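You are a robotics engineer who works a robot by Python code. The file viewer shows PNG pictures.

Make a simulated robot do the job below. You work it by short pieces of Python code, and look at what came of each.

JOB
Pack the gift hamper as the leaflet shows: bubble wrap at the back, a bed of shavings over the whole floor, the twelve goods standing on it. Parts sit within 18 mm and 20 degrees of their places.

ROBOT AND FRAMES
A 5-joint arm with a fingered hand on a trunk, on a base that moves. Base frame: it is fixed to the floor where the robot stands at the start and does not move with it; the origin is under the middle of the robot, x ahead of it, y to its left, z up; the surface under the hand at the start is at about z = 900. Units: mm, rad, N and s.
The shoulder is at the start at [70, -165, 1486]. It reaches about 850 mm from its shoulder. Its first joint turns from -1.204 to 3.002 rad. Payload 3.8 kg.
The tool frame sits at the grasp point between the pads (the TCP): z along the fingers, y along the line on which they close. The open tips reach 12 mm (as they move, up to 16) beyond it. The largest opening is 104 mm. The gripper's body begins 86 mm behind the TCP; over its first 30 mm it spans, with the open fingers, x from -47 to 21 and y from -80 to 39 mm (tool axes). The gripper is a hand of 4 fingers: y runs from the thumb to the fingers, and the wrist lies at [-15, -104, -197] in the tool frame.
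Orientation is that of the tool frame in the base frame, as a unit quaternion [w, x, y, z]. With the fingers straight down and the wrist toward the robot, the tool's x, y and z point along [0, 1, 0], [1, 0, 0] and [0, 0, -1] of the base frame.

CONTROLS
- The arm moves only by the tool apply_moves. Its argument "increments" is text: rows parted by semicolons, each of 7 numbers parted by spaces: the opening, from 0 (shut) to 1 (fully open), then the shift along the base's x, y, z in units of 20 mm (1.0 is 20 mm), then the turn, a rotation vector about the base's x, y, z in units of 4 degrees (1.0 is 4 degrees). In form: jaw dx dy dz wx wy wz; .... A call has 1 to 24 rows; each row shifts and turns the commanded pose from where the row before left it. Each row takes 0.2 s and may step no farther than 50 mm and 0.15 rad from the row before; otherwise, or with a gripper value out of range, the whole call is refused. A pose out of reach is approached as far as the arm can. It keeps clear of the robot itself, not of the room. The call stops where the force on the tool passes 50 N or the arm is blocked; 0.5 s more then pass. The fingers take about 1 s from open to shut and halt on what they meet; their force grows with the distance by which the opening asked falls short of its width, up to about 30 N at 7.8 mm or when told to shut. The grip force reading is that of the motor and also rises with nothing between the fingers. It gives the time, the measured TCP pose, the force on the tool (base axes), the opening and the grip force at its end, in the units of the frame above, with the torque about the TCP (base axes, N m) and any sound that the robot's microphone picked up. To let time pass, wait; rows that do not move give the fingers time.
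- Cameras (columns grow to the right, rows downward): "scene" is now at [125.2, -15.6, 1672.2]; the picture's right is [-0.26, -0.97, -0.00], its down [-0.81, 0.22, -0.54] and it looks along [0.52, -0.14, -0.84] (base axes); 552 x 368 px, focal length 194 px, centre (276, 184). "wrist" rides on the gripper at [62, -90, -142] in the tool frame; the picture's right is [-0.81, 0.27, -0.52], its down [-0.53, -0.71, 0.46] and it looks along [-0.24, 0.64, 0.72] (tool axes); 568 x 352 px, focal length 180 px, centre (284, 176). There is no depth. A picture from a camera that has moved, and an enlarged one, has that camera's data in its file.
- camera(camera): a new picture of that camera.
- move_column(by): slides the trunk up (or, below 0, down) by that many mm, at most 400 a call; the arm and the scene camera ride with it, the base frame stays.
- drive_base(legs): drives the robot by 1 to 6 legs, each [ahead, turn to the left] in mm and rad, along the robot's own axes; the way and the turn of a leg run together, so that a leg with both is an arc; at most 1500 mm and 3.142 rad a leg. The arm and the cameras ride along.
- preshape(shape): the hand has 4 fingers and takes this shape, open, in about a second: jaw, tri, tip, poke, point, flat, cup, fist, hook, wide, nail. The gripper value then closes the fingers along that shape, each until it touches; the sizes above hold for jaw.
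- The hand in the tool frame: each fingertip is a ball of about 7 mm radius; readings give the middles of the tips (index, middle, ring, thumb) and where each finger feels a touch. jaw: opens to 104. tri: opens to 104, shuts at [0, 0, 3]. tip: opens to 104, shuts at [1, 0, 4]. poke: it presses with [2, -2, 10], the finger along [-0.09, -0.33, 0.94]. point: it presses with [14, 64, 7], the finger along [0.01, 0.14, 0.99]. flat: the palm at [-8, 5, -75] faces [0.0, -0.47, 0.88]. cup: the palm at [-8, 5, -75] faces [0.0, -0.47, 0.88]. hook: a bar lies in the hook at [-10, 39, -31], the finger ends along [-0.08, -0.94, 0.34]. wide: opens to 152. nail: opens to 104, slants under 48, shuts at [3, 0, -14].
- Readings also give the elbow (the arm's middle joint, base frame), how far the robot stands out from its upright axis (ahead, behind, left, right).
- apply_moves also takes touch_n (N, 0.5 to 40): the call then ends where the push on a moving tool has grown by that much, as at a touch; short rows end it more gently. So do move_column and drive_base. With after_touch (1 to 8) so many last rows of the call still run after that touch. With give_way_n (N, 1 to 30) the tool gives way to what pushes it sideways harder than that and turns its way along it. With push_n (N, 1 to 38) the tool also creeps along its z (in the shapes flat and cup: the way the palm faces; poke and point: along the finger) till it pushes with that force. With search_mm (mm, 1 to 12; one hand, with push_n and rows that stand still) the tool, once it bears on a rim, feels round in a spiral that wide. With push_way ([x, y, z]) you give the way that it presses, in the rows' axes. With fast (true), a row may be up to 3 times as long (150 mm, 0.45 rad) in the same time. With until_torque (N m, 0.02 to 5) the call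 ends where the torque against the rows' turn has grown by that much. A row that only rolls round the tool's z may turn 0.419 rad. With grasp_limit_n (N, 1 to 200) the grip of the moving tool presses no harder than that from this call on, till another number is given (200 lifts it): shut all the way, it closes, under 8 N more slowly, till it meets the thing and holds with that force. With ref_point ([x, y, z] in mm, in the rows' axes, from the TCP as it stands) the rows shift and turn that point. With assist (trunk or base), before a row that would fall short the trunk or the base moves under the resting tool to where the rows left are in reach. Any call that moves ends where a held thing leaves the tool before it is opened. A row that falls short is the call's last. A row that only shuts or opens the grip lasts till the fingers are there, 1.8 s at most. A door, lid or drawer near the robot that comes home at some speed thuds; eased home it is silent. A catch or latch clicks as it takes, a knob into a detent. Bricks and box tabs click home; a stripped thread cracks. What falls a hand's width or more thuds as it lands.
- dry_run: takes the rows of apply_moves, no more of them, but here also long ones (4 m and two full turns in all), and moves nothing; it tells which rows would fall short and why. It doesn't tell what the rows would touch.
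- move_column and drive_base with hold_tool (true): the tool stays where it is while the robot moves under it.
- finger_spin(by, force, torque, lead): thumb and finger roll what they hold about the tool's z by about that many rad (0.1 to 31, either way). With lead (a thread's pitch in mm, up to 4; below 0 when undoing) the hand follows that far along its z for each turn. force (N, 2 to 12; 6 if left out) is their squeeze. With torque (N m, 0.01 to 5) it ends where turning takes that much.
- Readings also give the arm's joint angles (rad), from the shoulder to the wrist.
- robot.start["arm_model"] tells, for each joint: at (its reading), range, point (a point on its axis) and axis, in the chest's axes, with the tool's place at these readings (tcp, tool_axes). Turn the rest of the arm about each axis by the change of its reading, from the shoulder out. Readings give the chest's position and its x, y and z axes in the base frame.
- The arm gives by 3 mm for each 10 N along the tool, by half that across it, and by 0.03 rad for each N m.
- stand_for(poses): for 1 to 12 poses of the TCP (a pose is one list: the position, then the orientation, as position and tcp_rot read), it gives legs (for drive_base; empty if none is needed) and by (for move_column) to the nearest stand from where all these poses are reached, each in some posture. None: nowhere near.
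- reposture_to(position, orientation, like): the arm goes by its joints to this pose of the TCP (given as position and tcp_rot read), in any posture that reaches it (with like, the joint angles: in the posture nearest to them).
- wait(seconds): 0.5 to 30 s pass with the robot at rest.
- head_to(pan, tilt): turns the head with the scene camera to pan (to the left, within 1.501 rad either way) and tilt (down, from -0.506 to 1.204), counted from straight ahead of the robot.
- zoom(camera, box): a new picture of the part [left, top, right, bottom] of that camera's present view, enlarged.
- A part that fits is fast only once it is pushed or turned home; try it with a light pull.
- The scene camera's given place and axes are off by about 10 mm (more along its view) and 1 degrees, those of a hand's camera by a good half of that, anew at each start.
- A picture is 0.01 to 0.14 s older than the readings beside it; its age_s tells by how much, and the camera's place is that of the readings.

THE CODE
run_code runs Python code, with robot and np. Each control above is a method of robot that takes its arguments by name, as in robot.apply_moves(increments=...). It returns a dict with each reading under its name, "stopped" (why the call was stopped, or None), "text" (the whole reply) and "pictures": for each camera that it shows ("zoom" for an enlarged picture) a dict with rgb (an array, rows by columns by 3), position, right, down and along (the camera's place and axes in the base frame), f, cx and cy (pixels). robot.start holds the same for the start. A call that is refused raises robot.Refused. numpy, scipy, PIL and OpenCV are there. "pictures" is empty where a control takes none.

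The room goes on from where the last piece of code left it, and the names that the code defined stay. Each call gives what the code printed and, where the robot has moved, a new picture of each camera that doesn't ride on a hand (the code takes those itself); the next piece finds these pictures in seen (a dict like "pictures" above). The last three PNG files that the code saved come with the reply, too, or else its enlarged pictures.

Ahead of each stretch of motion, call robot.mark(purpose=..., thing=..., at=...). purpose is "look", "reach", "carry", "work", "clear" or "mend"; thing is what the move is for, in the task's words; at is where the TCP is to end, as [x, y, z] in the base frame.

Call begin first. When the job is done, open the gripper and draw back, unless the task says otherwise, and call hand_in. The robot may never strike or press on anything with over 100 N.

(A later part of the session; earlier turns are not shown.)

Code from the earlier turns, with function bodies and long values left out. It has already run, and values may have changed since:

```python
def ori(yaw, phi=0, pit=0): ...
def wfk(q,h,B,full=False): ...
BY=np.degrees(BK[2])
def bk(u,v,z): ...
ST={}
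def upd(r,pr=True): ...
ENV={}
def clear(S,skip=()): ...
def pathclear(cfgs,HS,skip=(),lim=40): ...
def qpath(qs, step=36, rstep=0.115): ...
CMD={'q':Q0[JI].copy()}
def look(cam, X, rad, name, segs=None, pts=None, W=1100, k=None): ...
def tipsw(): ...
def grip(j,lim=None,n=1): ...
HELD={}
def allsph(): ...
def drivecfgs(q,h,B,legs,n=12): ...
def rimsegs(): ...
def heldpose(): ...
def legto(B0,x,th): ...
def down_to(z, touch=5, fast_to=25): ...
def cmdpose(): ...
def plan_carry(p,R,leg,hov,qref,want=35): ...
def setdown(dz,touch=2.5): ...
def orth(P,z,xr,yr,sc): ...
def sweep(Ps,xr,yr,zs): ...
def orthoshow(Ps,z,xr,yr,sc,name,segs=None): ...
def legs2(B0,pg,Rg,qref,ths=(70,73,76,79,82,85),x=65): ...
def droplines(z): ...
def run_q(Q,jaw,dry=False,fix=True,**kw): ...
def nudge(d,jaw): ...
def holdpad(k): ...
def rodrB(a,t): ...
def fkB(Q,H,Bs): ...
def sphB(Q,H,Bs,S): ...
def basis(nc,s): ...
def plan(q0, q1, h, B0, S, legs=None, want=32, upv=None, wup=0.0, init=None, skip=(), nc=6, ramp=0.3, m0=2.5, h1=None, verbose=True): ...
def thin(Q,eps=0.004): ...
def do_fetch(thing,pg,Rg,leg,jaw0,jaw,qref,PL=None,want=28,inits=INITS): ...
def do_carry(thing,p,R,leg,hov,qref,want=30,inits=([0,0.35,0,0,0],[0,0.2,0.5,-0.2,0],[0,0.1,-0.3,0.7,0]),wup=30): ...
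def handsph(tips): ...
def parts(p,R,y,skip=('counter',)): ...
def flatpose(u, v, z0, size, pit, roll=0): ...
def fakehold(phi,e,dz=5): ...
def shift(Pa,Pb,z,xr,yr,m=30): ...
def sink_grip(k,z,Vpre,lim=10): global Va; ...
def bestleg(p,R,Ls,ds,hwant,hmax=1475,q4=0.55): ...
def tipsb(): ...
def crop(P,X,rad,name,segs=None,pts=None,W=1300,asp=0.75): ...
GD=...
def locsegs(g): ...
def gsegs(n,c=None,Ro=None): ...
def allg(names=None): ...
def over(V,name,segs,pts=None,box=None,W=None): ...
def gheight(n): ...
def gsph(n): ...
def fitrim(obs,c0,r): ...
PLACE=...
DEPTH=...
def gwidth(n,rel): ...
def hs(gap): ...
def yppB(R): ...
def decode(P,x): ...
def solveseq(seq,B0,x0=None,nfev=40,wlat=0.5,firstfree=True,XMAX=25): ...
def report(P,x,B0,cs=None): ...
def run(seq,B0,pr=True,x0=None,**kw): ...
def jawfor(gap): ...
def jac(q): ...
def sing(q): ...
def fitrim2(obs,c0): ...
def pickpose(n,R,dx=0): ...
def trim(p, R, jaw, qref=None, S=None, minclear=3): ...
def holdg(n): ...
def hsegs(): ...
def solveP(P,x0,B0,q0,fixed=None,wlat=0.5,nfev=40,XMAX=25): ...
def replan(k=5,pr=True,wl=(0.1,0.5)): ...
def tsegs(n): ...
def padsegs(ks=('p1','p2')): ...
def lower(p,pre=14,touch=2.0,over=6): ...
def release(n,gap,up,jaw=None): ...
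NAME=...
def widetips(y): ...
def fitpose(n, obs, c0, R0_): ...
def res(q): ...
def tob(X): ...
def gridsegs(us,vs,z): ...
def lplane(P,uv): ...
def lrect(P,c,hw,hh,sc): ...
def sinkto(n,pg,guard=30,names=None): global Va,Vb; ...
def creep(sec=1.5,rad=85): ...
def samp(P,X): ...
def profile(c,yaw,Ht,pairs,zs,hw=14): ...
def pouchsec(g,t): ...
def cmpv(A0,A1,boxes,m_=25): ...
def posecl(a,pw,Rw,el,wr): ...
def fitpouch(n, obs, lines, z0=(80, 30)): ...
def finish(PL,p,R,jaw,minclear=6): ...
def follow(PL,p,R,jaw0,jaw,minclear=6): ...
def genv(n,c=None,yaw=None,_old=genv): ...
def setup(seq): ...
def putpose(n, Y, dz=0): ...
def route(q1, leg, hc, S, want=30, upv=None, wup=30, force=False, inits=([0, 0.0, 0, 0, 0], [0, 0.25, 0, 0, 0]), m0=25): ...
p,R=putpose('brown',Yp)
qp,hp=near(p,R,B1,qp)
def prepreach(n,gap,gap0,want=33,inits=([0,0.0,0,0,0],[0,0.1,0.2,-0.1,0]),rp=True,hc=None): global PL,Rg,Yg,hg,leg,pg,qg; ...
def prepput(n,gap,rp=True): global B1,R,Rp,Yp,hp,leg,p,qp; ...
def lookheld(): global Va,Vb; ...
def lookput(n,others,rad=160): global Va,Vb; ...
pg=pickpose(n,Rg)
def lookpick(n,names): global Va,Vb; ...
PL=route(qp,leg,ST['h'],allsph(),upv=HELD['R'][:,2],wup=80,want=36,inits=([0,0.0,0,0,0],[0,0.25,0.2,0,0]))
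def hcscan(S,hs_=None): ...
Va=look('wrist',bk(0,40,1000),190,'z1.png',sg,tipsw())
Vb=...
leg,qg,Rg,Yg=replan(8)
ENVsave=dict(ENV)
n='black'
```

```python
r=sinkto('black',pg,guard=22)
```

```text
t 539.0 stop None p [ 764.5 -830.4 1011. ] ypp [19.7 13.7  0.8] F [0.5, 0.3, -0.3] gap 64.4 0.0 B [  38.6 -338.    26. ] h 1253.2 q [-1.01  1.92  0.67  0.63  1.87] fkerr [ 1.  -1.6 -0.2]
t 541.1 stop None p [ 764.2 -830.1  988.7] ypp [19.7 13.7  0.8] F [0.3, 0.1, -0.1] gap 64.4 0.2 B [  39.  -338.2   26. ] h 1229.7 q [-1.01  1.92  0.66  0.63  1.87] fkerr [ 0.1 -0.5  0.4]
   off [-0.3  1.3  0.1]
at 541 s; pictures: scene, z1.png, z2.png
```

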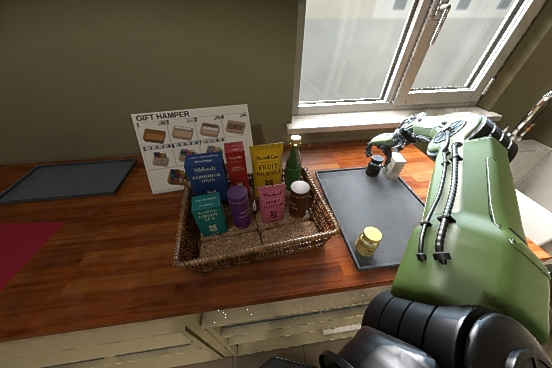

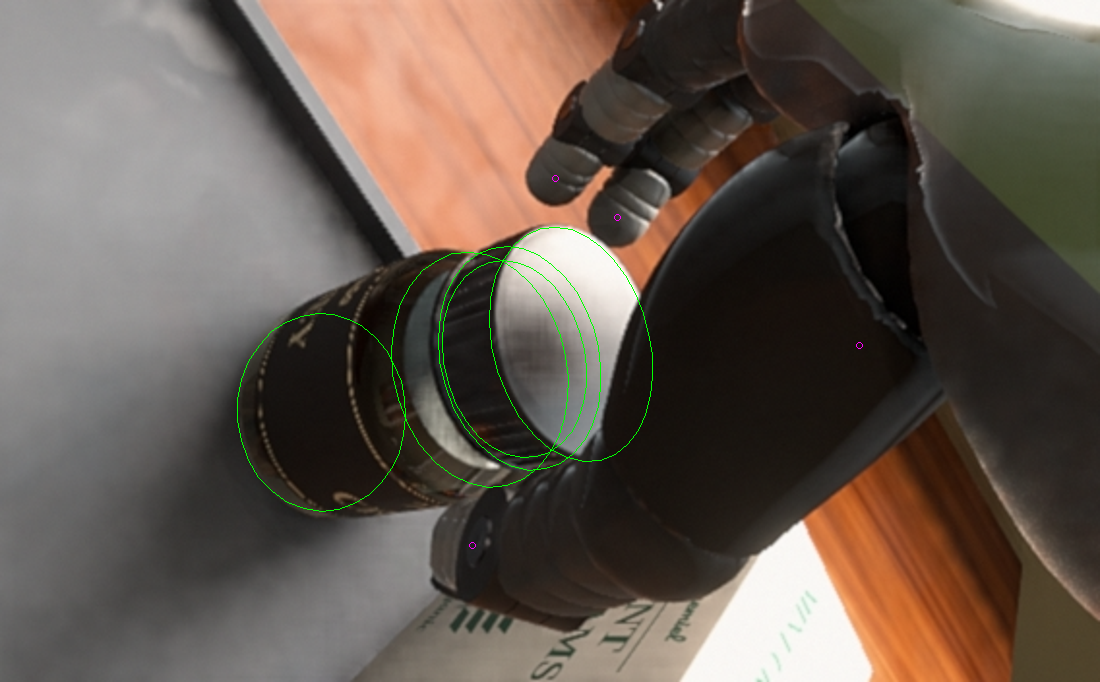

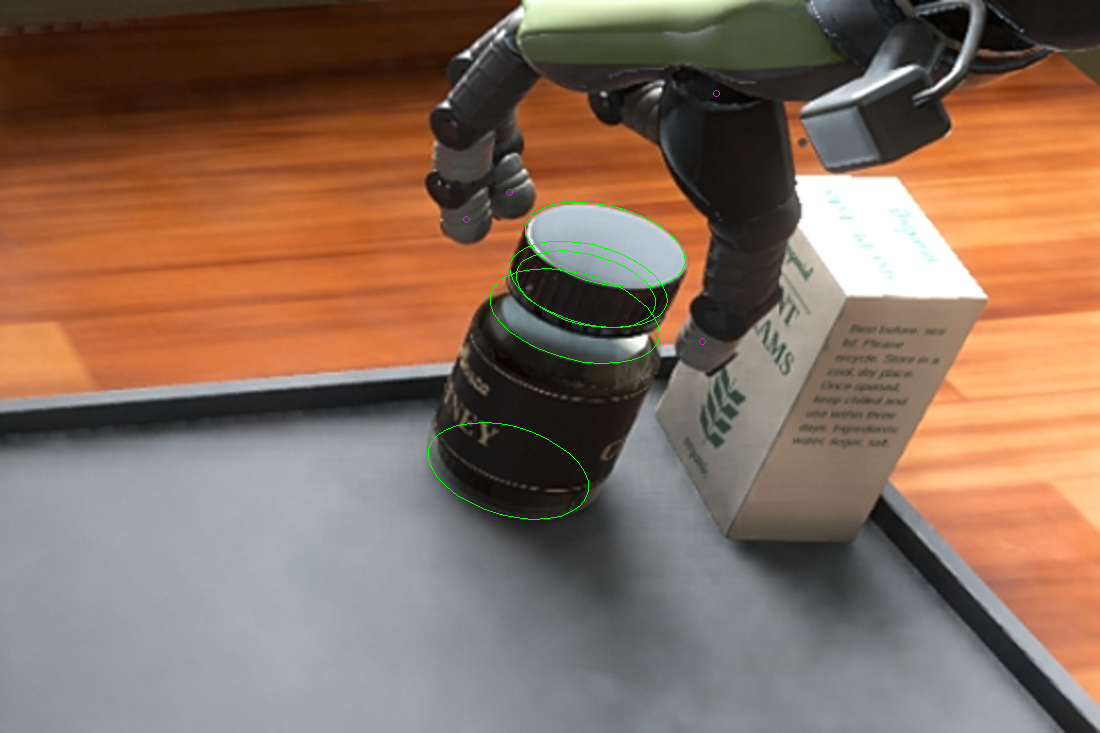

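```python
r=grip(0,20,6); holdg('black'); lookheld(); prepput('black',53)
```

```text
t 544.2 stop None p [ 764.2 -830.1  988.6] ypp [19.7 13.7  0.8] F [0.7, 0.4, -0.4] gap 34.1 20.1 B [  39.2 -338.2   26. ] h 1229.7 q [-1.01  1.92  0.67  0.63  1.87] fkerr [ 0.8 -0.4  1.6]
   > mean force: [0.38, -0.07, 0.09]
   > touch: [[8.6, 19.9, 5.1], [-7.5, 21.0, 4.4], -, [0.1, -23.5, 2.5]]
   > joints allow a turn about the tool's z of: [0.0, 0.0]
   tips [[9.0, 22.9, 4.3], [-9.6, 25.2, 4.4], [-25.4, -4.9, -66.2], [0.1, -27.9, 2.7]]
black  put  ypp  109   14    1 B   -90  -468   64 h 1300 L -183 lat   -0 q [-0.75  2.11  1.73  0.2   1.37] basket 12 19 own 23 2.8
orange pick ypp  -10   -7    0 B   -70  -454    6 h 1361 L   25 lat   -0 q [-0.96  2.    1.72 -0.23  2.3 ] yjar 30 197 own 8 2.1
orange put  ypp   95   -7    0 B    12  -415   44 h 1230 L   91 lat   -0 q [-0.57  2.33  2.04  0.34  1.79] purple 55 14 own 8 2.1
white  pick ypp  -12   -8    4 B    42  -394   28 h 1237 L   37 lat   -0 q [-1.01  1.8   0.59  0.63  2.45] sill 16 168 own 10 2.4
white  put  ypp   95   -8    4 B   -25  -448   50 h 1379 L  -87 lat    0 q [-0.89  1.89  1.75  0.41  1.36] orange 14 7 own 10 3.3
[[-186.84776398543363, 0.6659639638254884]]
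[ 487.86 -180.69 1015.1 ] [109.   13.7   0.8] [-0.75  2.1   1.73  0.2   1.37] 1301.7010272552131 [0.42 0.67 0.34]
down held {'teal': (25.8, 'sph75', '6/14'), 'basket': (21.2, 'sph69', '14/14'), 'f2': (-4.7, 'sph75', '14/14'), 'm2': (17.8, 'sph73', '14/14'), 'floor': (17.3, 'sph75', '14/14'), 'counter': (27.3, 'sph75', '14/14')}
up open {'teal': (31.2, 'sph26', '14/14'), 'basket': (20.5, 'sph12', '14/14')}
lift {'counter': (1.9, 'sph75', '0/11'), 'white': (34.2, 'sph77', '0/11')}
at 544 s; pictures: scene, z1.png, z2.png
```

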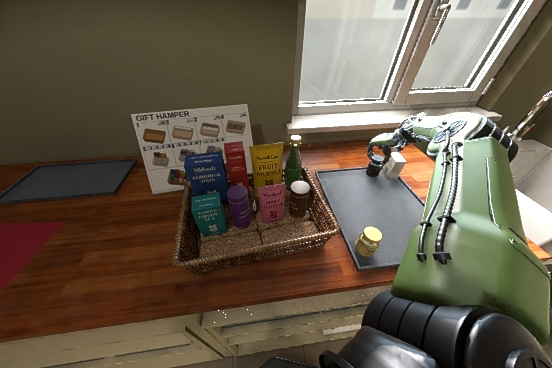

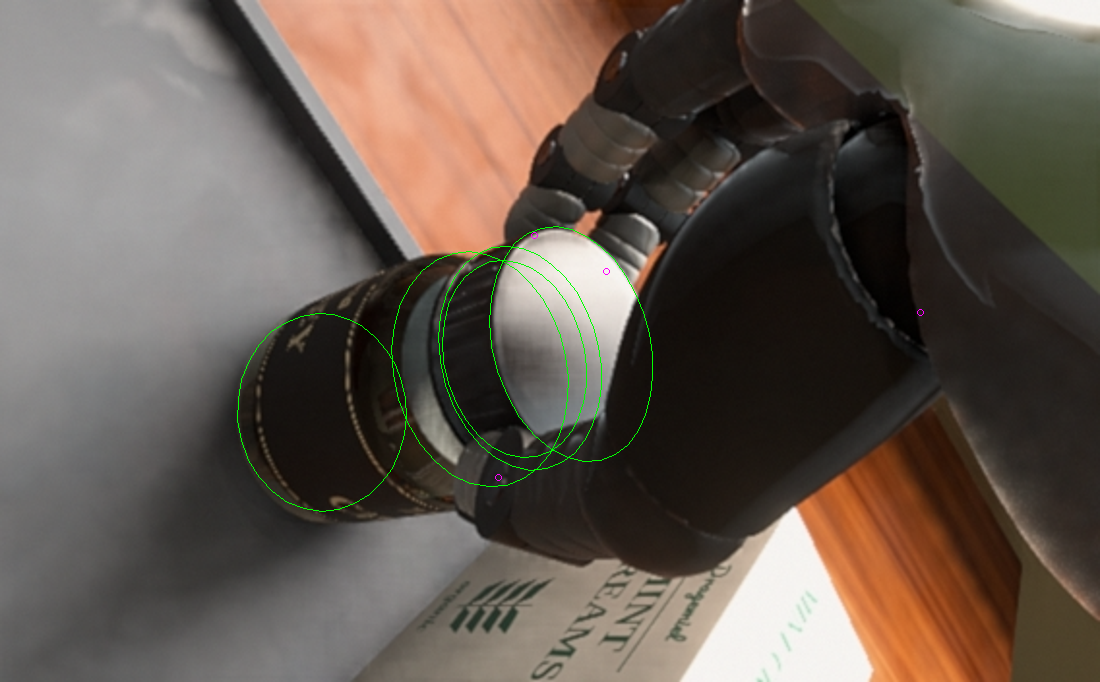

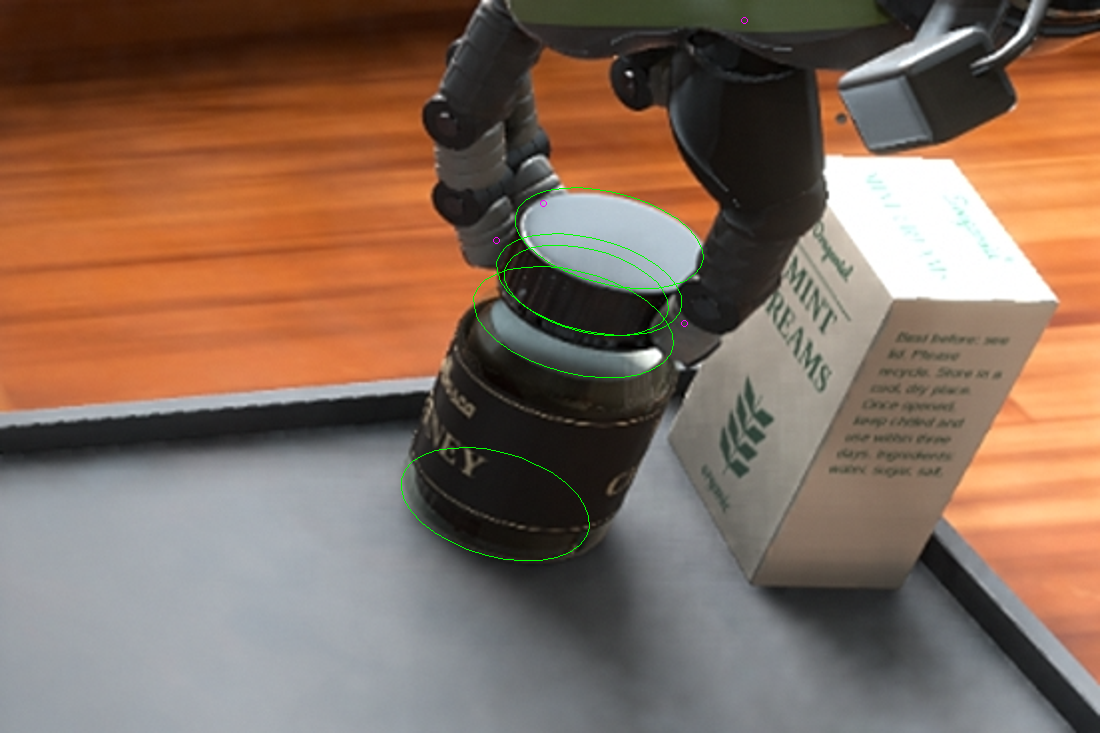

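```python
HELD['c']=HELD['c']+[-0.3,-1.0,0.5]
prepput('black',53,rp=False)
hc=1425
PL=route(qp,leg,hc,allsph(),upv=HELD['R'][:,2],wup=80,want=38,inits=([0,0.0,0,0,0],[0,0.2,0.4,0,0]))
print(PL['Q1'] is None, PL['p'][::4].round())
```

```text
[ 487.15 -179.89 1015.53] [109.   13.7   0.8] [-0.75  2.11  1.73  0.2   1.37] 1301.3381155701352 [0.42 0.66 0.34]
down held {'teal': (25.8, 'sph75', '6/14'), 'basket': (21.2, 'sph69', '14/14'), 'f2': (-4.7, 'sph75', '14/14'), 'm2': (17.8, 'sph73', '14/14'), 'floor': (17.3, 'sph75', '14/14'), 'counter': (27.3, 'sph75', '14/14')}
up open {'teal': (31.8, 'sph26', '14/14'), 'basket': (20.1, 'sph12', '14/14')}
lift {'counter': (1.4, 'sph75', '0/11'), 'white': (33.3, 'sph77', '0/11')}
   drive as it stands {}
   plan cost 10395 viol 1.4 qc None of 34 {'teal': (24.7, 31)} tilt 10.1936077579482 zmax 1271.0
   plan cost 21914 viol 0.9 qc None of 34 {'teal': (25.7, 31)} tilt 21.536036346139962 zmax 1287.0
True [[ 783. -408. 1185.]
 [ 777. -369. 1192.]
 [ 761. -301. 1210.]
 [ 740. -246. 1236.]
 [ 703. -201. 1260.]
 [ 642. -166. 1271.]
 [ 573. -152. 1252.]
 [ 515. -160. 1194.]
 [ 488. -179. 1142.]]
at 544 s; pictures: none, as the robot has not moved
```

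```python
PL=route(qp,leg,hc,allsph(),upv=HELD['R'][:,2],wup=80,want=38,force=True,inits=([0,0.0,0.3,0,0],[0,0.1,0.6,-0.3,0]))
print(PL['Q1'] is None, PL['p'][::4].round())
```

```text
drive as it stands {}
   plan cost 23967 viol 1.9 qc [-0.5   2.27  1.51  0.7   1.4 ] of 61 {'teal': (26.0, 60)} tilt 12.607489750779147 zmax 1310.0
   plan cost 25642 viol 1.9 qc [-0.52  2.3   1.79 -0.02  1.79] of 61 {'teal': (26.0, 60)} tilt 14.437251501146006 zmax 1284.0
False [[ 763. -831. 1185.]
 [ 779. -715. 1183.]
 [ 768. -573. 1210.]
 [ 740. -483. 1247.]
 [ 718. -438. 1284.]
 [ 703. -430. 1310.]
 [ 692. -393. 1310.]
 [ 652. -308. 1310.]
 [ 598. -231. 1310.]
 [ 532. -163. 1310.]
 [ 492. -139. 1285.]
 [ 480. -152. 1226.]
 [ 473. -161. 1195.]
 [ 471. -168. 1171.]
 [ 478. -175. 1152.]
 [ 487. -180. 1139.]]
at 544 s; pictures: none, as the robot has not moved
```

```python
for hc in (1450,1485):
    Q=qpath([CMD['q'],qp]); print(hc,'arm first',pathclear([(q,hc,ST['B']) for q in Q],allsph(),lim=50),'drive',pathclear(drivecfgs(qp,hc,ST['B'],leg,20),allsph(),lim=50))
    print(np.array([wfk(q,hc,ST['B'])[0] for q in Q])[::3].round(), [round(float(np.degrees(np.arccos((wfk(q,hc,ST['B'])[1]@HELD['R'][:,2])[2]))),1) for q in Q][::2])
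    print(np.array([wfk(*c)[0] for c in drivecfgs(qp,hc,ST['B'],leg,5)]).round())
hc=1470
PL=route(qp,leg,hc,allsph(),upv=HELD['R'][:,2],wup=50,want=36,force=True,inits=((qp-CMD['q'])*0.5,(qp-CMD['q'])*0.5+[0,-0.1,0,0.2,0]))
print(PL['Q1'] is None, PL['p'][::4].round())
```

```text
1450 arm first {'bottle': (-26.7, 'sph76', '12/12'), 'yellow': (14.4, 'sph3', '12/12'), 'brown': (47.6, 'sph70', '12/12')} drive {'bottle': (-37.1, 'sph76', '1/20'), 'yellow': (-30.1, 'sph75', '4/20'), 'brown': (41.3, 'sph70', '2/20'), 'pink': (8.3, 'sph70', '10/20'), 'red': (3.5, 'sph11', '8/20'), 'purple': (2.1, 'sph75', '12/20'), 'blue': (34.9, 'sph75', '12/20'), 'teal': (19.8, 'sph75', '16/20')}
[[ 763. -831. 1210.]
 [ 770. -744. 1184.]
 [ 756. -639. 1166.]
 [ 718. -538. 1161.]
 [ 671. -469. 1164.]] [0.1, 0.9, 1.5, 1.7, 1.4, 0.7, 0.0]
[[ 671. -469. 1164.]
 [ 651. -402. 1164.]
 [ 621. -339. 1164.]
 [ 584. -280. 1164.]
 [ 539. -227. 1164.]
 [ 487. -180. 1164.]]
1485 arm first {'bottle': (-22.0, 'sph76', '12/12'), 'yellow': (30.5, 'sph76', '12/12')} drive {'bottle': (-28.9, 'sph75', '1/20'), 'yellow': (-20.8, 'sph75', '4/20'), 'red': (6.4, 'sph75', '9/20'), 'pink': (39.0, 'sph70', '10/20'), 'purple': (37.1, 'sph75', '12/20'), 'blue': (34.9, 'sph75', '12/20')}
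[[ 763. -831. 1245.]
 [ 770. -744. 1219.]
 [ 756. -639. 1201.]
 [ 718. -538. 1196.]
 [ 671. -469. 1199.]] [0.1, 0.9, 1.5, 1.7, 1.4, 0.7, 0.0]
[[ 671. -469. 1199.]
 [ 651. -402. 1199.]
 [ 621. -339. 1199.]
 [ 584. -280. 1199.]
 [ 539. -227. 1199.]
 [ 487. -180. 1199.]]
   drive as it stands {}
   plan cost 6590 viol 0.9 qc [-0.81  2.07  1.42  1.06  0.83] of 61 {} tilt 9.113863985287491 zmax 1230.0
   plan cost 6592 viol 0.9 qc [-0.81  2.05  1.42  1.05  0.87] of 61 {} tilt 10.120137032405747 zmax 1230.0
False [[ 763. -831. 1230.]
 [ 756. -784. 1218.]
 [ 741. -724. 1209.]
 [ 723. -671. 1203.]
 [ 696. -616. 1199.]
 [ 639. -535. 1199.]
 [ 603. -469. 1201.]
 [ 577. -397. 1201.]
 [ 539. -331. 1201.]
 [ 491. -272. 1201.]
 [ 466. -235. 1198.]
 [ 474. -212. 1191.]
 [ 479. -202. 1188.]
 [ 482. -193. 1186.]
 [ 485. -185. 1185.]
 [ 487. -180. 1184.]]
at 544 s; pictures: none, as the robot has not moved
```

```python
robot.mark(purpose='carry',thing=NAME['black'],at=p.round().tolist())
r=upd(robot.move_column(by=float(hc-ST['h']))); assert not r['stopped']; print(r['fingertips'])
lookheld()
```

```text
t 547.5 stop None p [ 765.4 -832.  1225.6] ypp [19.8 13.6  0.8] F [-0.1, -0.3, -2.8] gap 33.9 20.1 B [  40.2 -339.    26. ] h 1468.8 q [-1.01  1.92  0.66  0.64  1.87] fkerr [ 0.8 -1.2 -2.1]
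   > touch: [[8.7, 20.3, 3.0], [-7.8, 20.4, 3.7], -, [0.7, -23.8, 2.7]]
[[9.0, 22.9, 4.3], [-9.6, 25.2, 4.4], [-25.4, -4.9, -66.2], [0.1, -27.9, 2.7]]
at 548 s; pictures: scene, z1.png, z2.png
```

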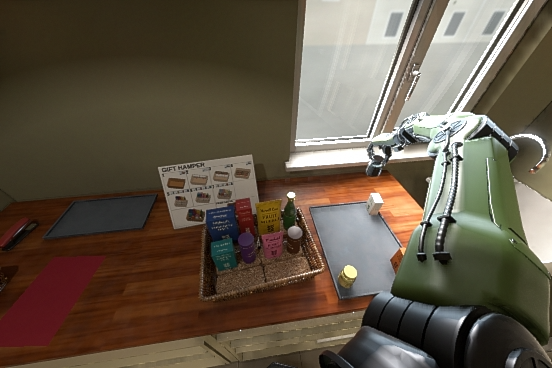

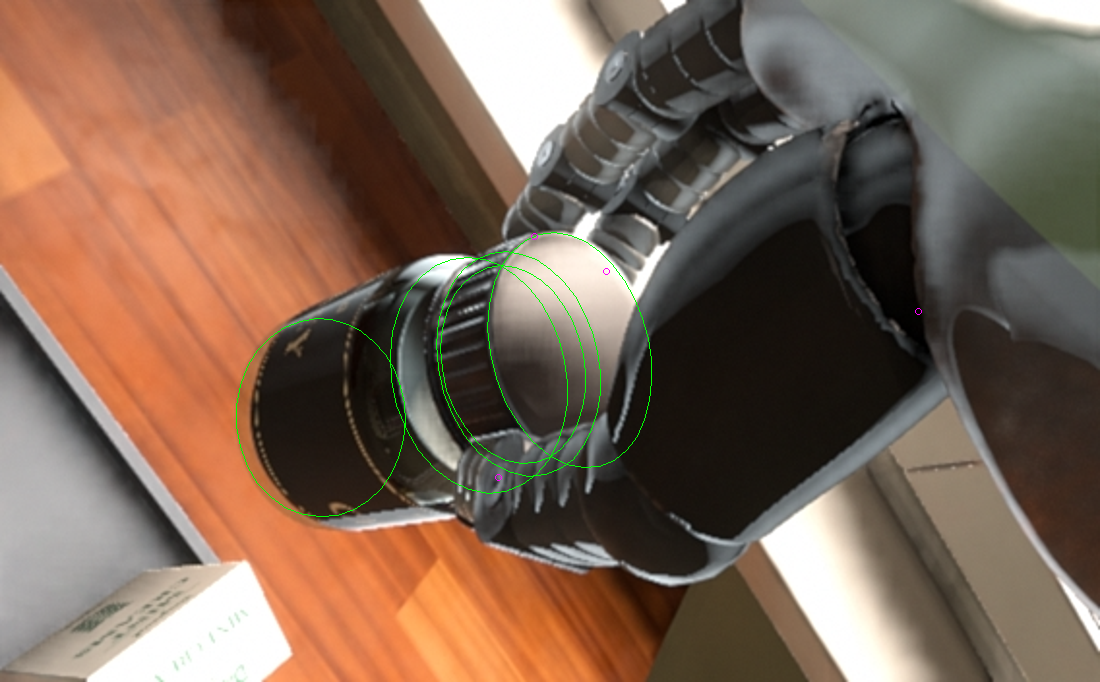

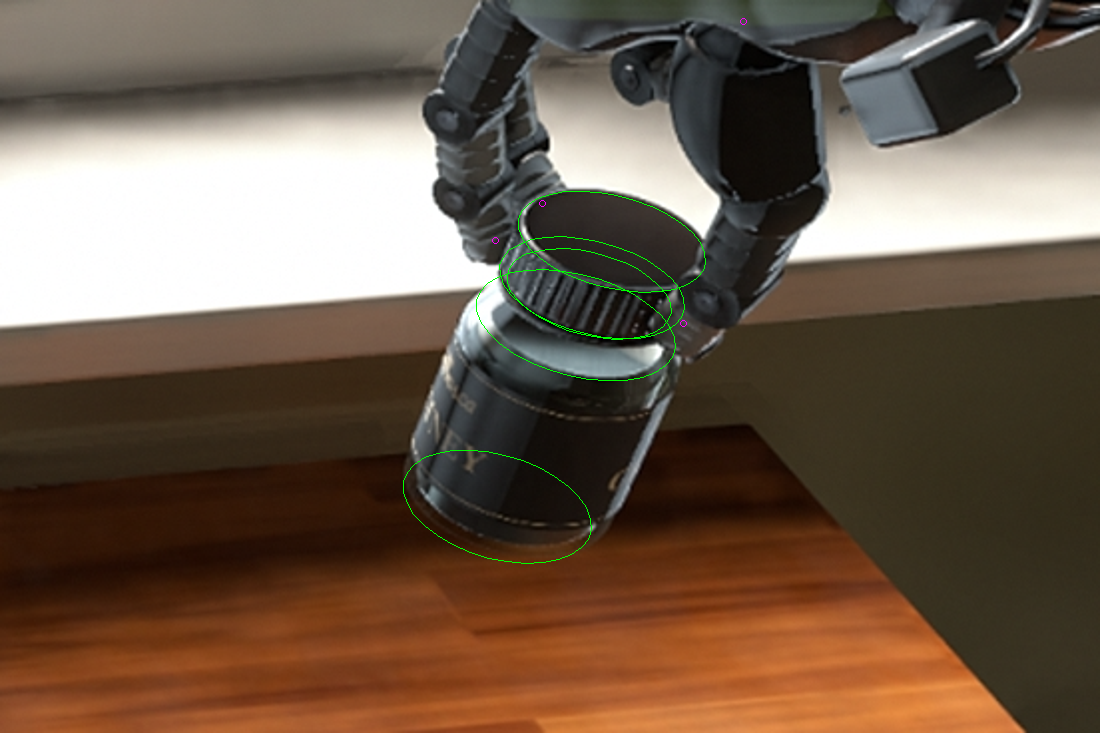

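```python
GD['black']['prof']=[(0,26),(60,26.5),(70,20),(72,22.5),(88.5,22.5)]; GD['yjar']['prof']=[(0,26),(60,26.5),(70,20),(72,22.3),(88,22.3)]; HELD['S']=gsph('black'); ENV['yjar']=genv('yjar')
h2=follow(PL,p,R,0,0); heldpose(); print(ST['fingertips'])
print(pathclear([(CMD['q'],h,ST['B']) for h in np.linspace(ST['h'],h2,20)],allsph()))
lookput('black',['teal'])
```

```text
t 552.1 stop None p [ 611.7 -507.5 1200. ] ypp [111.1   7.9   7.7] F [0.5, 0.4, -3.3] gap 33.8 19.9 B [  39.7 -338.5   26. ] h 1469.2 q [-0.81  2.06  1.43  1.05  0.83] fkerr [-1.2 -1.1  1.7]
   > touch: [[7.7, 20.4, 4.3], [-8.0, 21.0, 4.0], -, [-0.3, -24.7, 2.9]]
   > joints allow a turn about the tool's z of: [0.0, 0.0]
t 554.5 stop None p [ 462.7 -241.9 1197.9] ypp [150.2   7.8   7.7] F [0.5, -1.2, -3.1] gap 33.9 20.1 B [ -89.3 -468.7   64.6] h 1468.9 q [-0.81  2.06  1.42  1.05  0.82] fkerr [-0.8  0.6 -0.4]
   > touch: [[6.8, 20.7, 4.1], [-8.1, 21.4, 4.1], -, [0.6, -23.1, 3.0]]
   q2 [-0.75  2.09  1.73  0.19  1.36] h 1306.9550838477967
   arm path 11 {}
t 557.0 stop None p [ 487. -181. 1177.] ypp [109.2  14.    0.6] F [-0.4, -0.2, -2.5] gap 33.9 19.9 B [ -90.9 -469.4   64.6] h 1471.5 q [-0.76  2.09  1.74  0.17  1.36] fkerr [ 1.7  0.3 -1.1]
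   > touch: [[6.3, 20.3, 3.9], [-7.8, 21.3, 3.9], -, [0.5, -23.9, 3.3]]
   > joints allow a turn about the tool's z of: [0.175, 0.0]
   off [ -0.1  -1.1 161.5] turn [-0.2 -0.3  0.1]
   held at u,v,z [ -81.8  139.6 1093.5] yaw,pitch,roll [84.9  0.2 -0.3] lowest 1088.1
[[8.4, 23.8, 4.7], [-9.6, 25.2, 4.4], [-25.4, -4.9, -66.2], [0.1, -27.9, 2.7]]
{'teal': (25.5, 'sph77', '11/19'), 'basket': (18.1, 'sph69', '19/19'), 'f2': (-5.2, 'sph75', '19/19'), 'm2': (17.9, 'sph73', '19/19'), 'floor': (16.8, 'sph75', '19/19'), 'counter': (26.8, 'sph75', '19/19')}
at 557 s; pictures: scene, z1.png, z2.png
```

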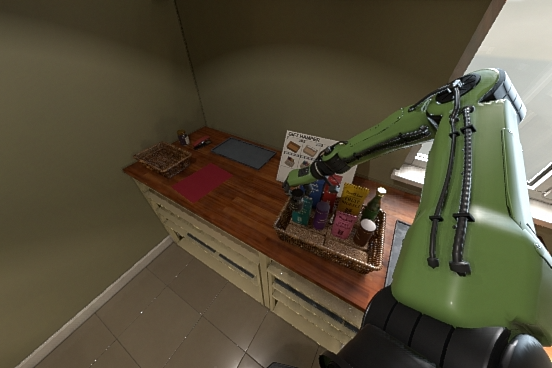

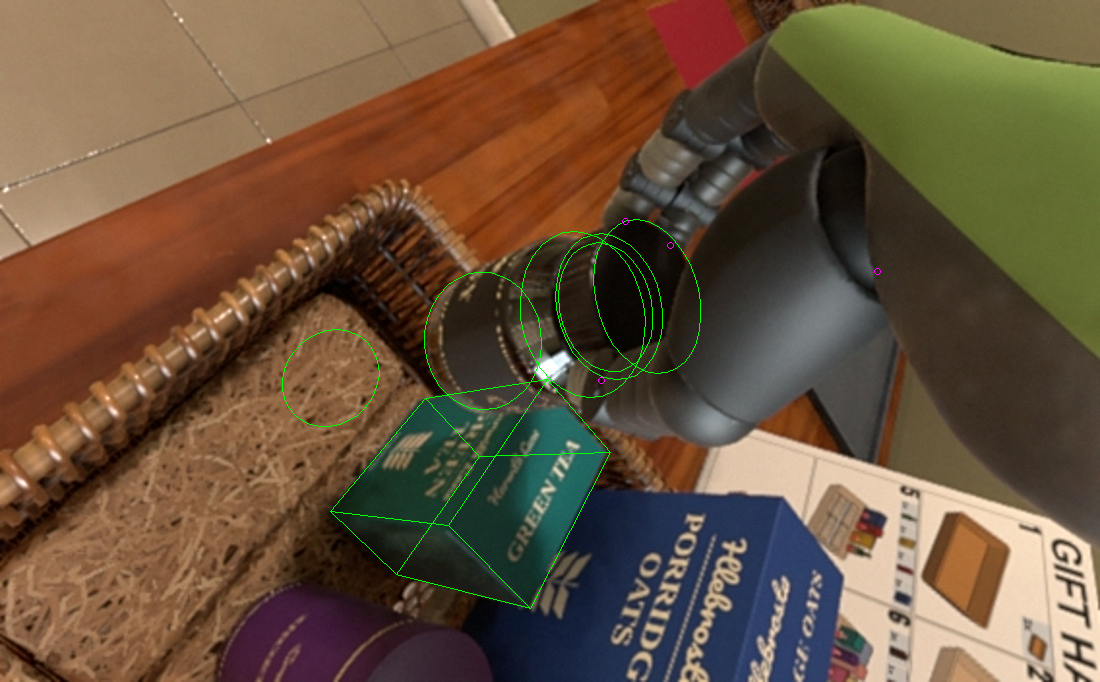

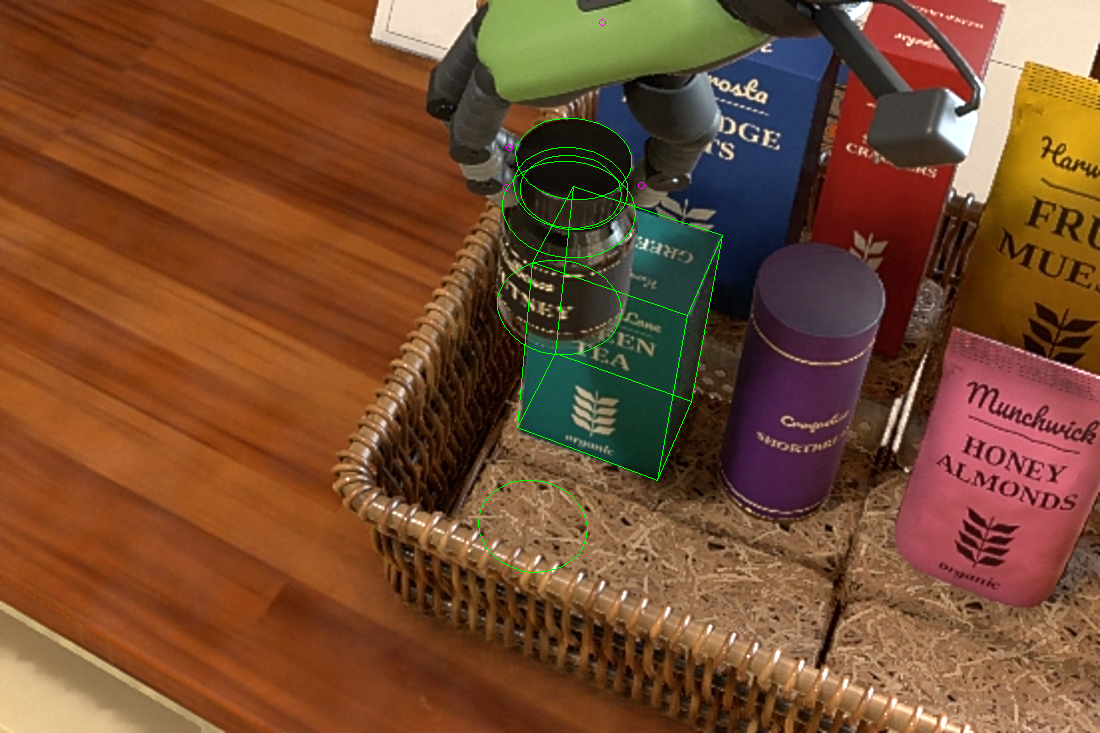

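```python
def lookdown():
    global Va,Vb
    Va=look('wrist',ST['p']+ST['R']@[0,0,20],120,'z1.png',hsegs(),tipsw()); Vb=look('scene',ST['p']-[0,0,10],170,'z2.png',hsegs(),tipsw())
r=lower(p,pre=15,touch=2.5,over=5); print(r['fingertips']); lookdown()
```

```text
t 559.3 stop None p [ 486.2 -181.5 1032.7] ypp [109.3  14.    0.5] F [0.0, 0.1, -2.7] gap 34.0 20.5 B [ -91.  -468.5   64.6] h 1324.3 q [-0.76  2.09  1.74  0.18  1.36] fkerr [ 1.2 -1.   1.9]
   > touch: [[7.3, 20.2, 3.6], [-7.6, 20.6, 4.3], -, [-0.3, -24.0, 3.1]]
t 561.2 stop the force on the tool changed by as much as was asked; the commanded pose is now the measured one p [ 487.3 -181.9 1013.5] ypp [109.3  13.8   0.6] F [0.7, -0.4, -1.4] gap 34.2 20.5 B [ -89.5 -469.2   64.6] h 1306.6 q [-0.76  2.09  1.74  0.18  1.36] fkerr [ 0.8 -0.6  0.5]
   > touch: [[7.3, 20.1, 4.1], [-8.6, 21.4, 3.6], -, [-0.1, -23.6, 2.8]]
   > stopped: the force on the tool changed by as much as was asked; the commanded pose is now the measured one
   held at u,v,z [-81.8 138.7 930. ] yaw,pitch,roll [85.   0.2 -0.2] lowest 924.6
[[8.0, 22.3, 3.9], [-9.6, 25.2, 4.4], [-25.4, -4.9, -66.2], [-0.5, -28.7, 2.6]]
at 561 s; pictures: scene, z1.png, z2.png
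```

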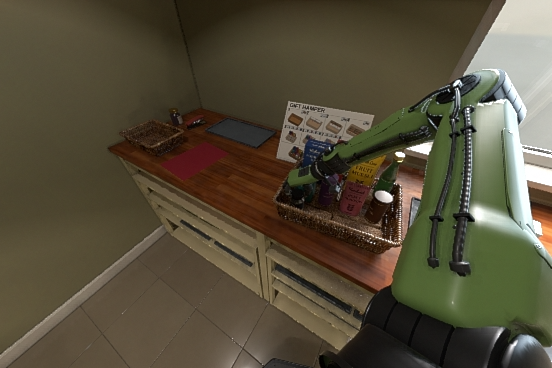

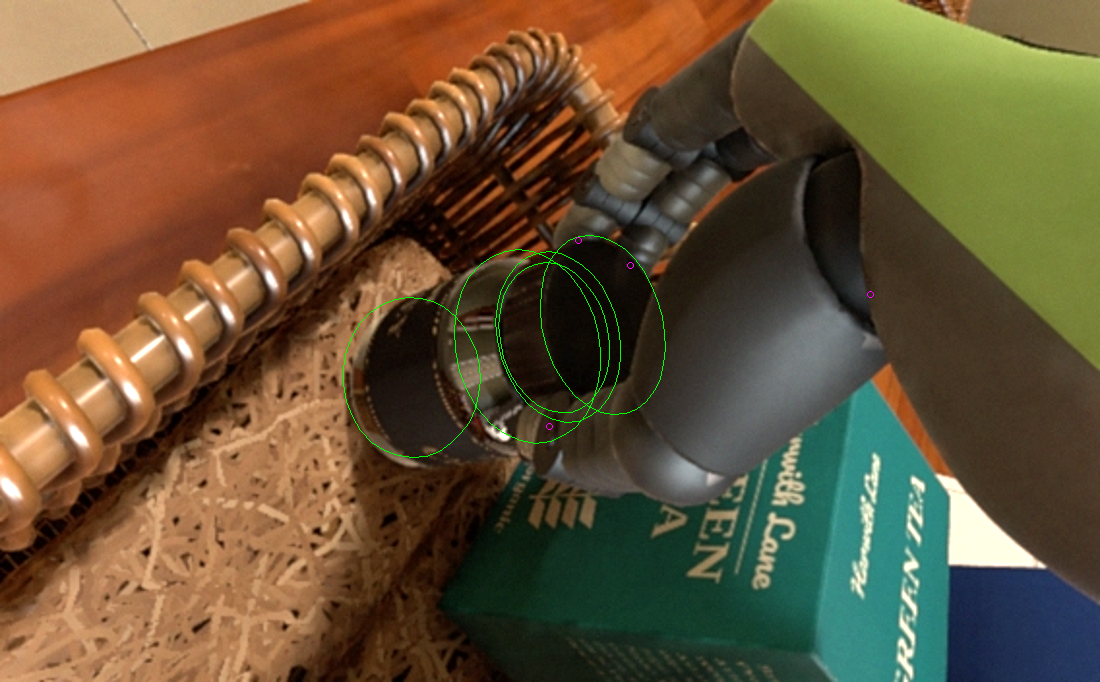

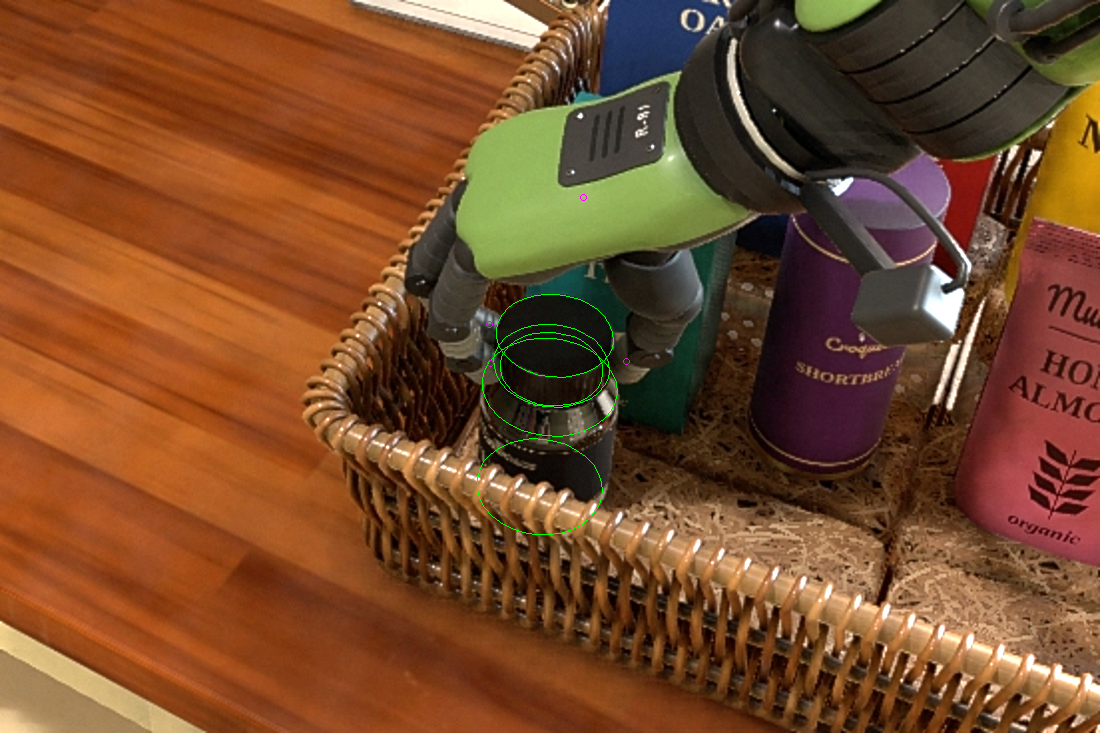

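```python
r=release('black',56,130); assert not r['stopped'] and 'touch' not in r
leg,qg,Rg,Yg=replan(6); hcscan(hs(56))
```

```text
t 562.5 stop None p [ 484.9 -181.6 1013.2] ypp [109.3  13.9   0.4] F [-0.9, 0.1, 0.4] gap 55.2 0.0 B [ -90.  -469.4   64.6] h 1306.5 q [-0.76  2.1   1.74  0.17  1.36] fkerr [-1.  -0.2  0.7]
   > mean force: [0.05, -0.23, -0.52]
   > joints allow a turn about the tool's z of: [0.0, 0.0]
   tips [[8.8, 34.4, 3.9], [-9.7, 34.5, 3.7], [-25.0, -7.2, -56.7], [-0.4, -36.5, 3.2]]
orange pick ypp  -10   -6    0 B   -73  -458    6 h 1361 L   20 lat   -0 q [-0.95  2.    1.72 -0.25  2.3 ] yjar 30 195 own 8 2.1
orange put  ypp   95   -6    0 B     6  -420   45 h 1230 L   88 lat   -0 q [-0.57  2.32  2.01  0.35  1.79] black 13 9 own 8 2.0
white  pick ypp  -12   -8    4 B    42  -394   26 h 1230 L   45 lat   -0 q [-1.01  1.84  0.61  0.62  2.46] sill 16 168 own 10 2.5
white  put  ypp   95   -8    4 B   -62  -474   49 h 1316 L -131 lat    0 q [-0.79  2.02  1.68  0.54  1.51] orange 14 7 own 10 3.4
yjar   pick ypp   86   -1    1 B  -123  -528   34 h 1361 L  -82 lat    0 q [-0.92  1.93  1.66  0.46  1.2 ] basket 15 25 own 20 0.8
yjar   put  ypp   75   -1    1 B  -127  -532   57 h 1416 L   -6 lat    0 q [-0.9   1.73  1.52  0.26  1.5 ] white 3 7 own 20 0.9
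1485.0 {}
1460.0 {}
1435.0 {}
1410.0 {'purple': 35.3, 'pink': 31.8}
1385.0 {'teal': 32.3, 'purple': 11.5, 'pink': 9.4, 'brown': 27.3}
1360.0 {'teal': 15.1, 'black': 33.2, 'purple': -0.9, 'pink': -0.5, 'brown': 2.4, 'basket': 46.8}
at 563 s; pictures: scene
```

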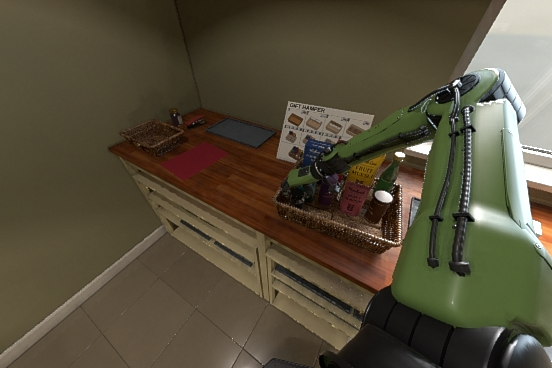

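```python
r=upd(robot.move_column(by=float(1440-ST['h']))); assert not r['stopped']
sg=allg(['black','teal'])
Va=look('wrist',bk(-70,120,990),140,'z1.png',sg,tipsw()); Vb=look('scene',bk(-40,80,1010),190,'z2.png',sg,tipsw())
n='orange'; prepreach(n,90,56,rp=False)
```

```text
t 564.6 stop None p [ 487.3 -182.3 1145.2] ypp [109.3  14.    0.5] F [0.1, 0.5, 0.8] gap 55.7 0.0 B [ -90.  -469.5   64.6] h 1441.2 q [-0.76  2.09  1.74  0.18  1.35] fkerr [ 1.4 -0.1 -1.5]
orange leg [[21.3  -1.01]] B1 [ -73.41 -457.64    0.11] pg [ 450.1  -861.01  990.18] [-10.   -6.5   0.4] [-0.95  2.    1.72 -0.25  2.3 ] 1361.5387100840344 [0.33 0.72 0.33]
down {'orange': (7.2, 'sph33', '11/11')} base 147.4
   drive as it stands {}
   plan cost 704 viol 0.0 qc None of 34 {} tilt None zmax 1148.0
   plan cost 704 viol 0.0 qc None of 34 {} tilt None zmax 1148.0
no first arm move [[ 475. -795. 1148.]
 [ 474. -800. 1141.]
 [ 471. -809. 1129.]
 [ 468. -817. 1118.]
 [ 465. -826. 1108.]
 [ 462. -834. 1098.]
 [ 458. -843. 1088.]
 [ 454. -853. 1078.]
 [ 450. -861. 1070.]]
at 565 s; pictures: scene, z1.png, z2.png
```

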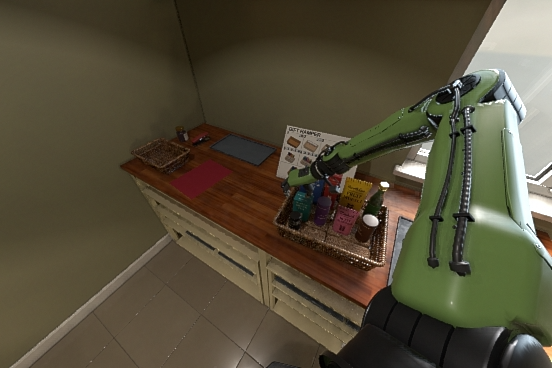

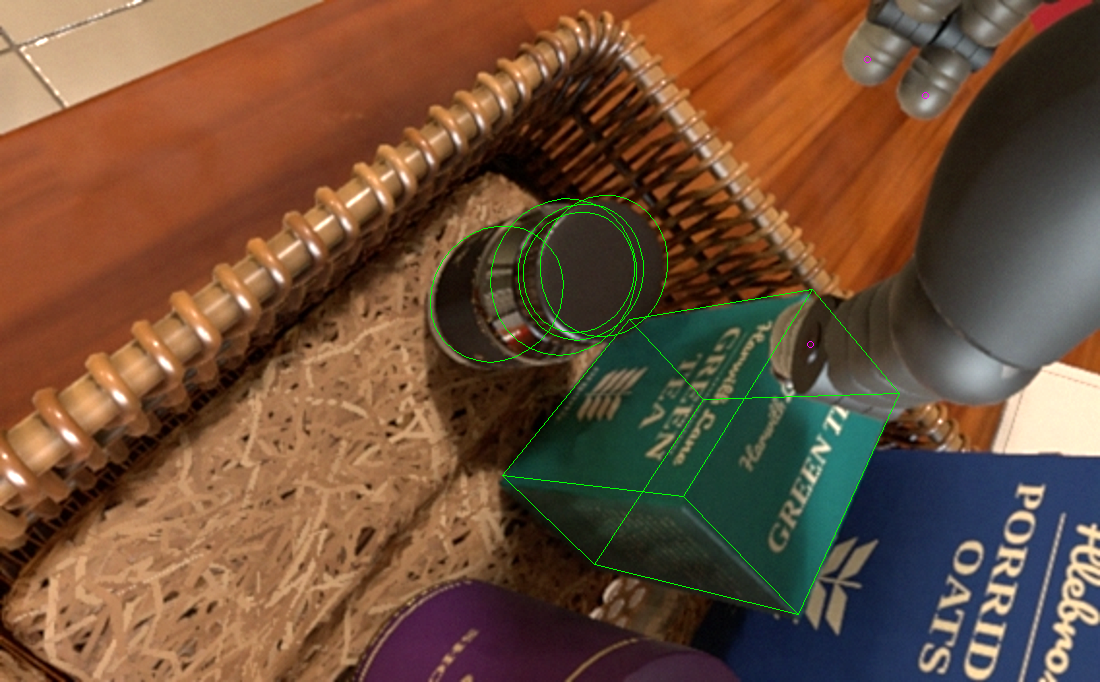

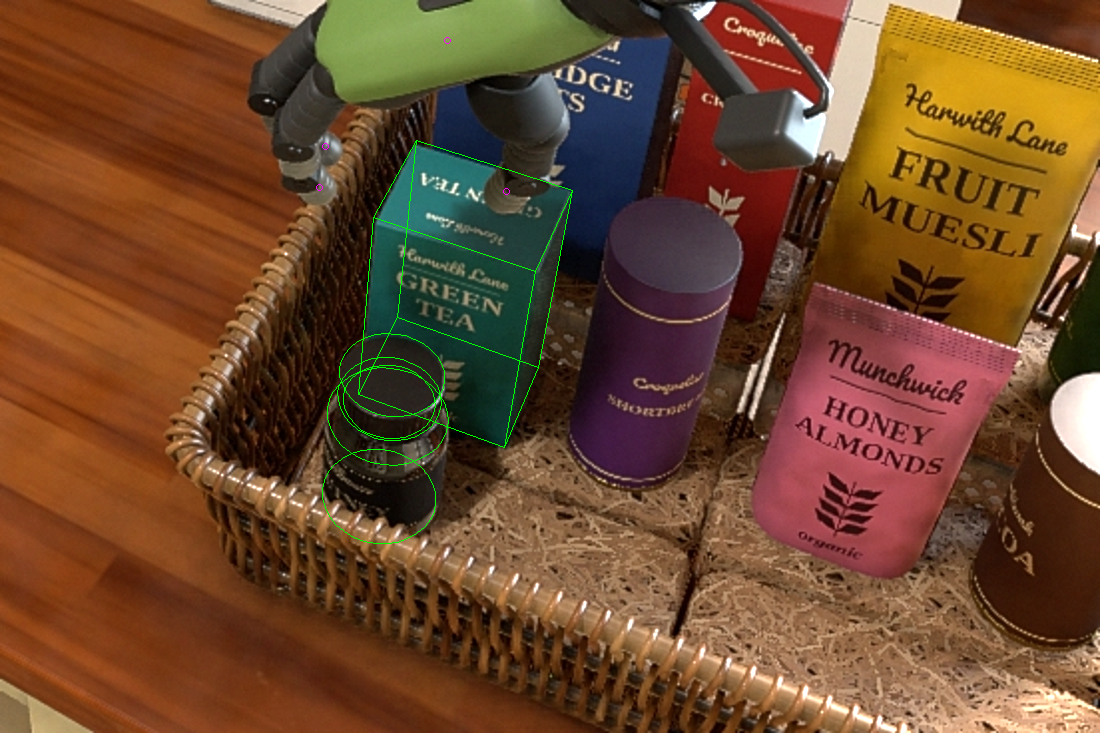

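```python
GD['orange']['c']=[449.8,-861.5]; ENV['orange']=genv('orange'); pg=pickpose(n,Rg)
robot.mark(purpose='reach',thing=NAME[n],at=pg.round().tolist())
h2=follow(PL,pg,Rg,jawfor(56),jawfor(90))
lookpick(n,['orange'])
```

```text
t 567.7 stop None p [ 479.6 -789.6 1148.4] ypp [51.7 14.1  0.4] F [0.6, -0.5, 0.0] gap 55.7 0.0 B [ -74.1 -457.6    7.2] h 1440.2 q [-0.76  2.1   1.74  0.18  1.36] fkerr [ 0.2 -0.9  1.1]
   q2 [-0.96  1.98  1.72 -0.25  2.28] h 1365.6835717261072
   arm path 12 {}
t 570.3 stop None p [ 450.  -861.2 1065.5] ypp [-10.1  -6.4   0.2] F [0.5, 0.2, 0.9] gap 90.8 0.1 B [ -74.7 -458.     7.2] h 1441.3 q [-0.96  1.98  1.71 -0.24  2.29] fkerr [-0.1 -0.2 -0.7]
   > joints allow a turn about the tool's z of: [0.0, 0.0]
   off [ 0.3  0.7 75.3] turn [ 0.   0.3 -0.1]
at 570 s; pictures: scene, z1.png, z2.png
```

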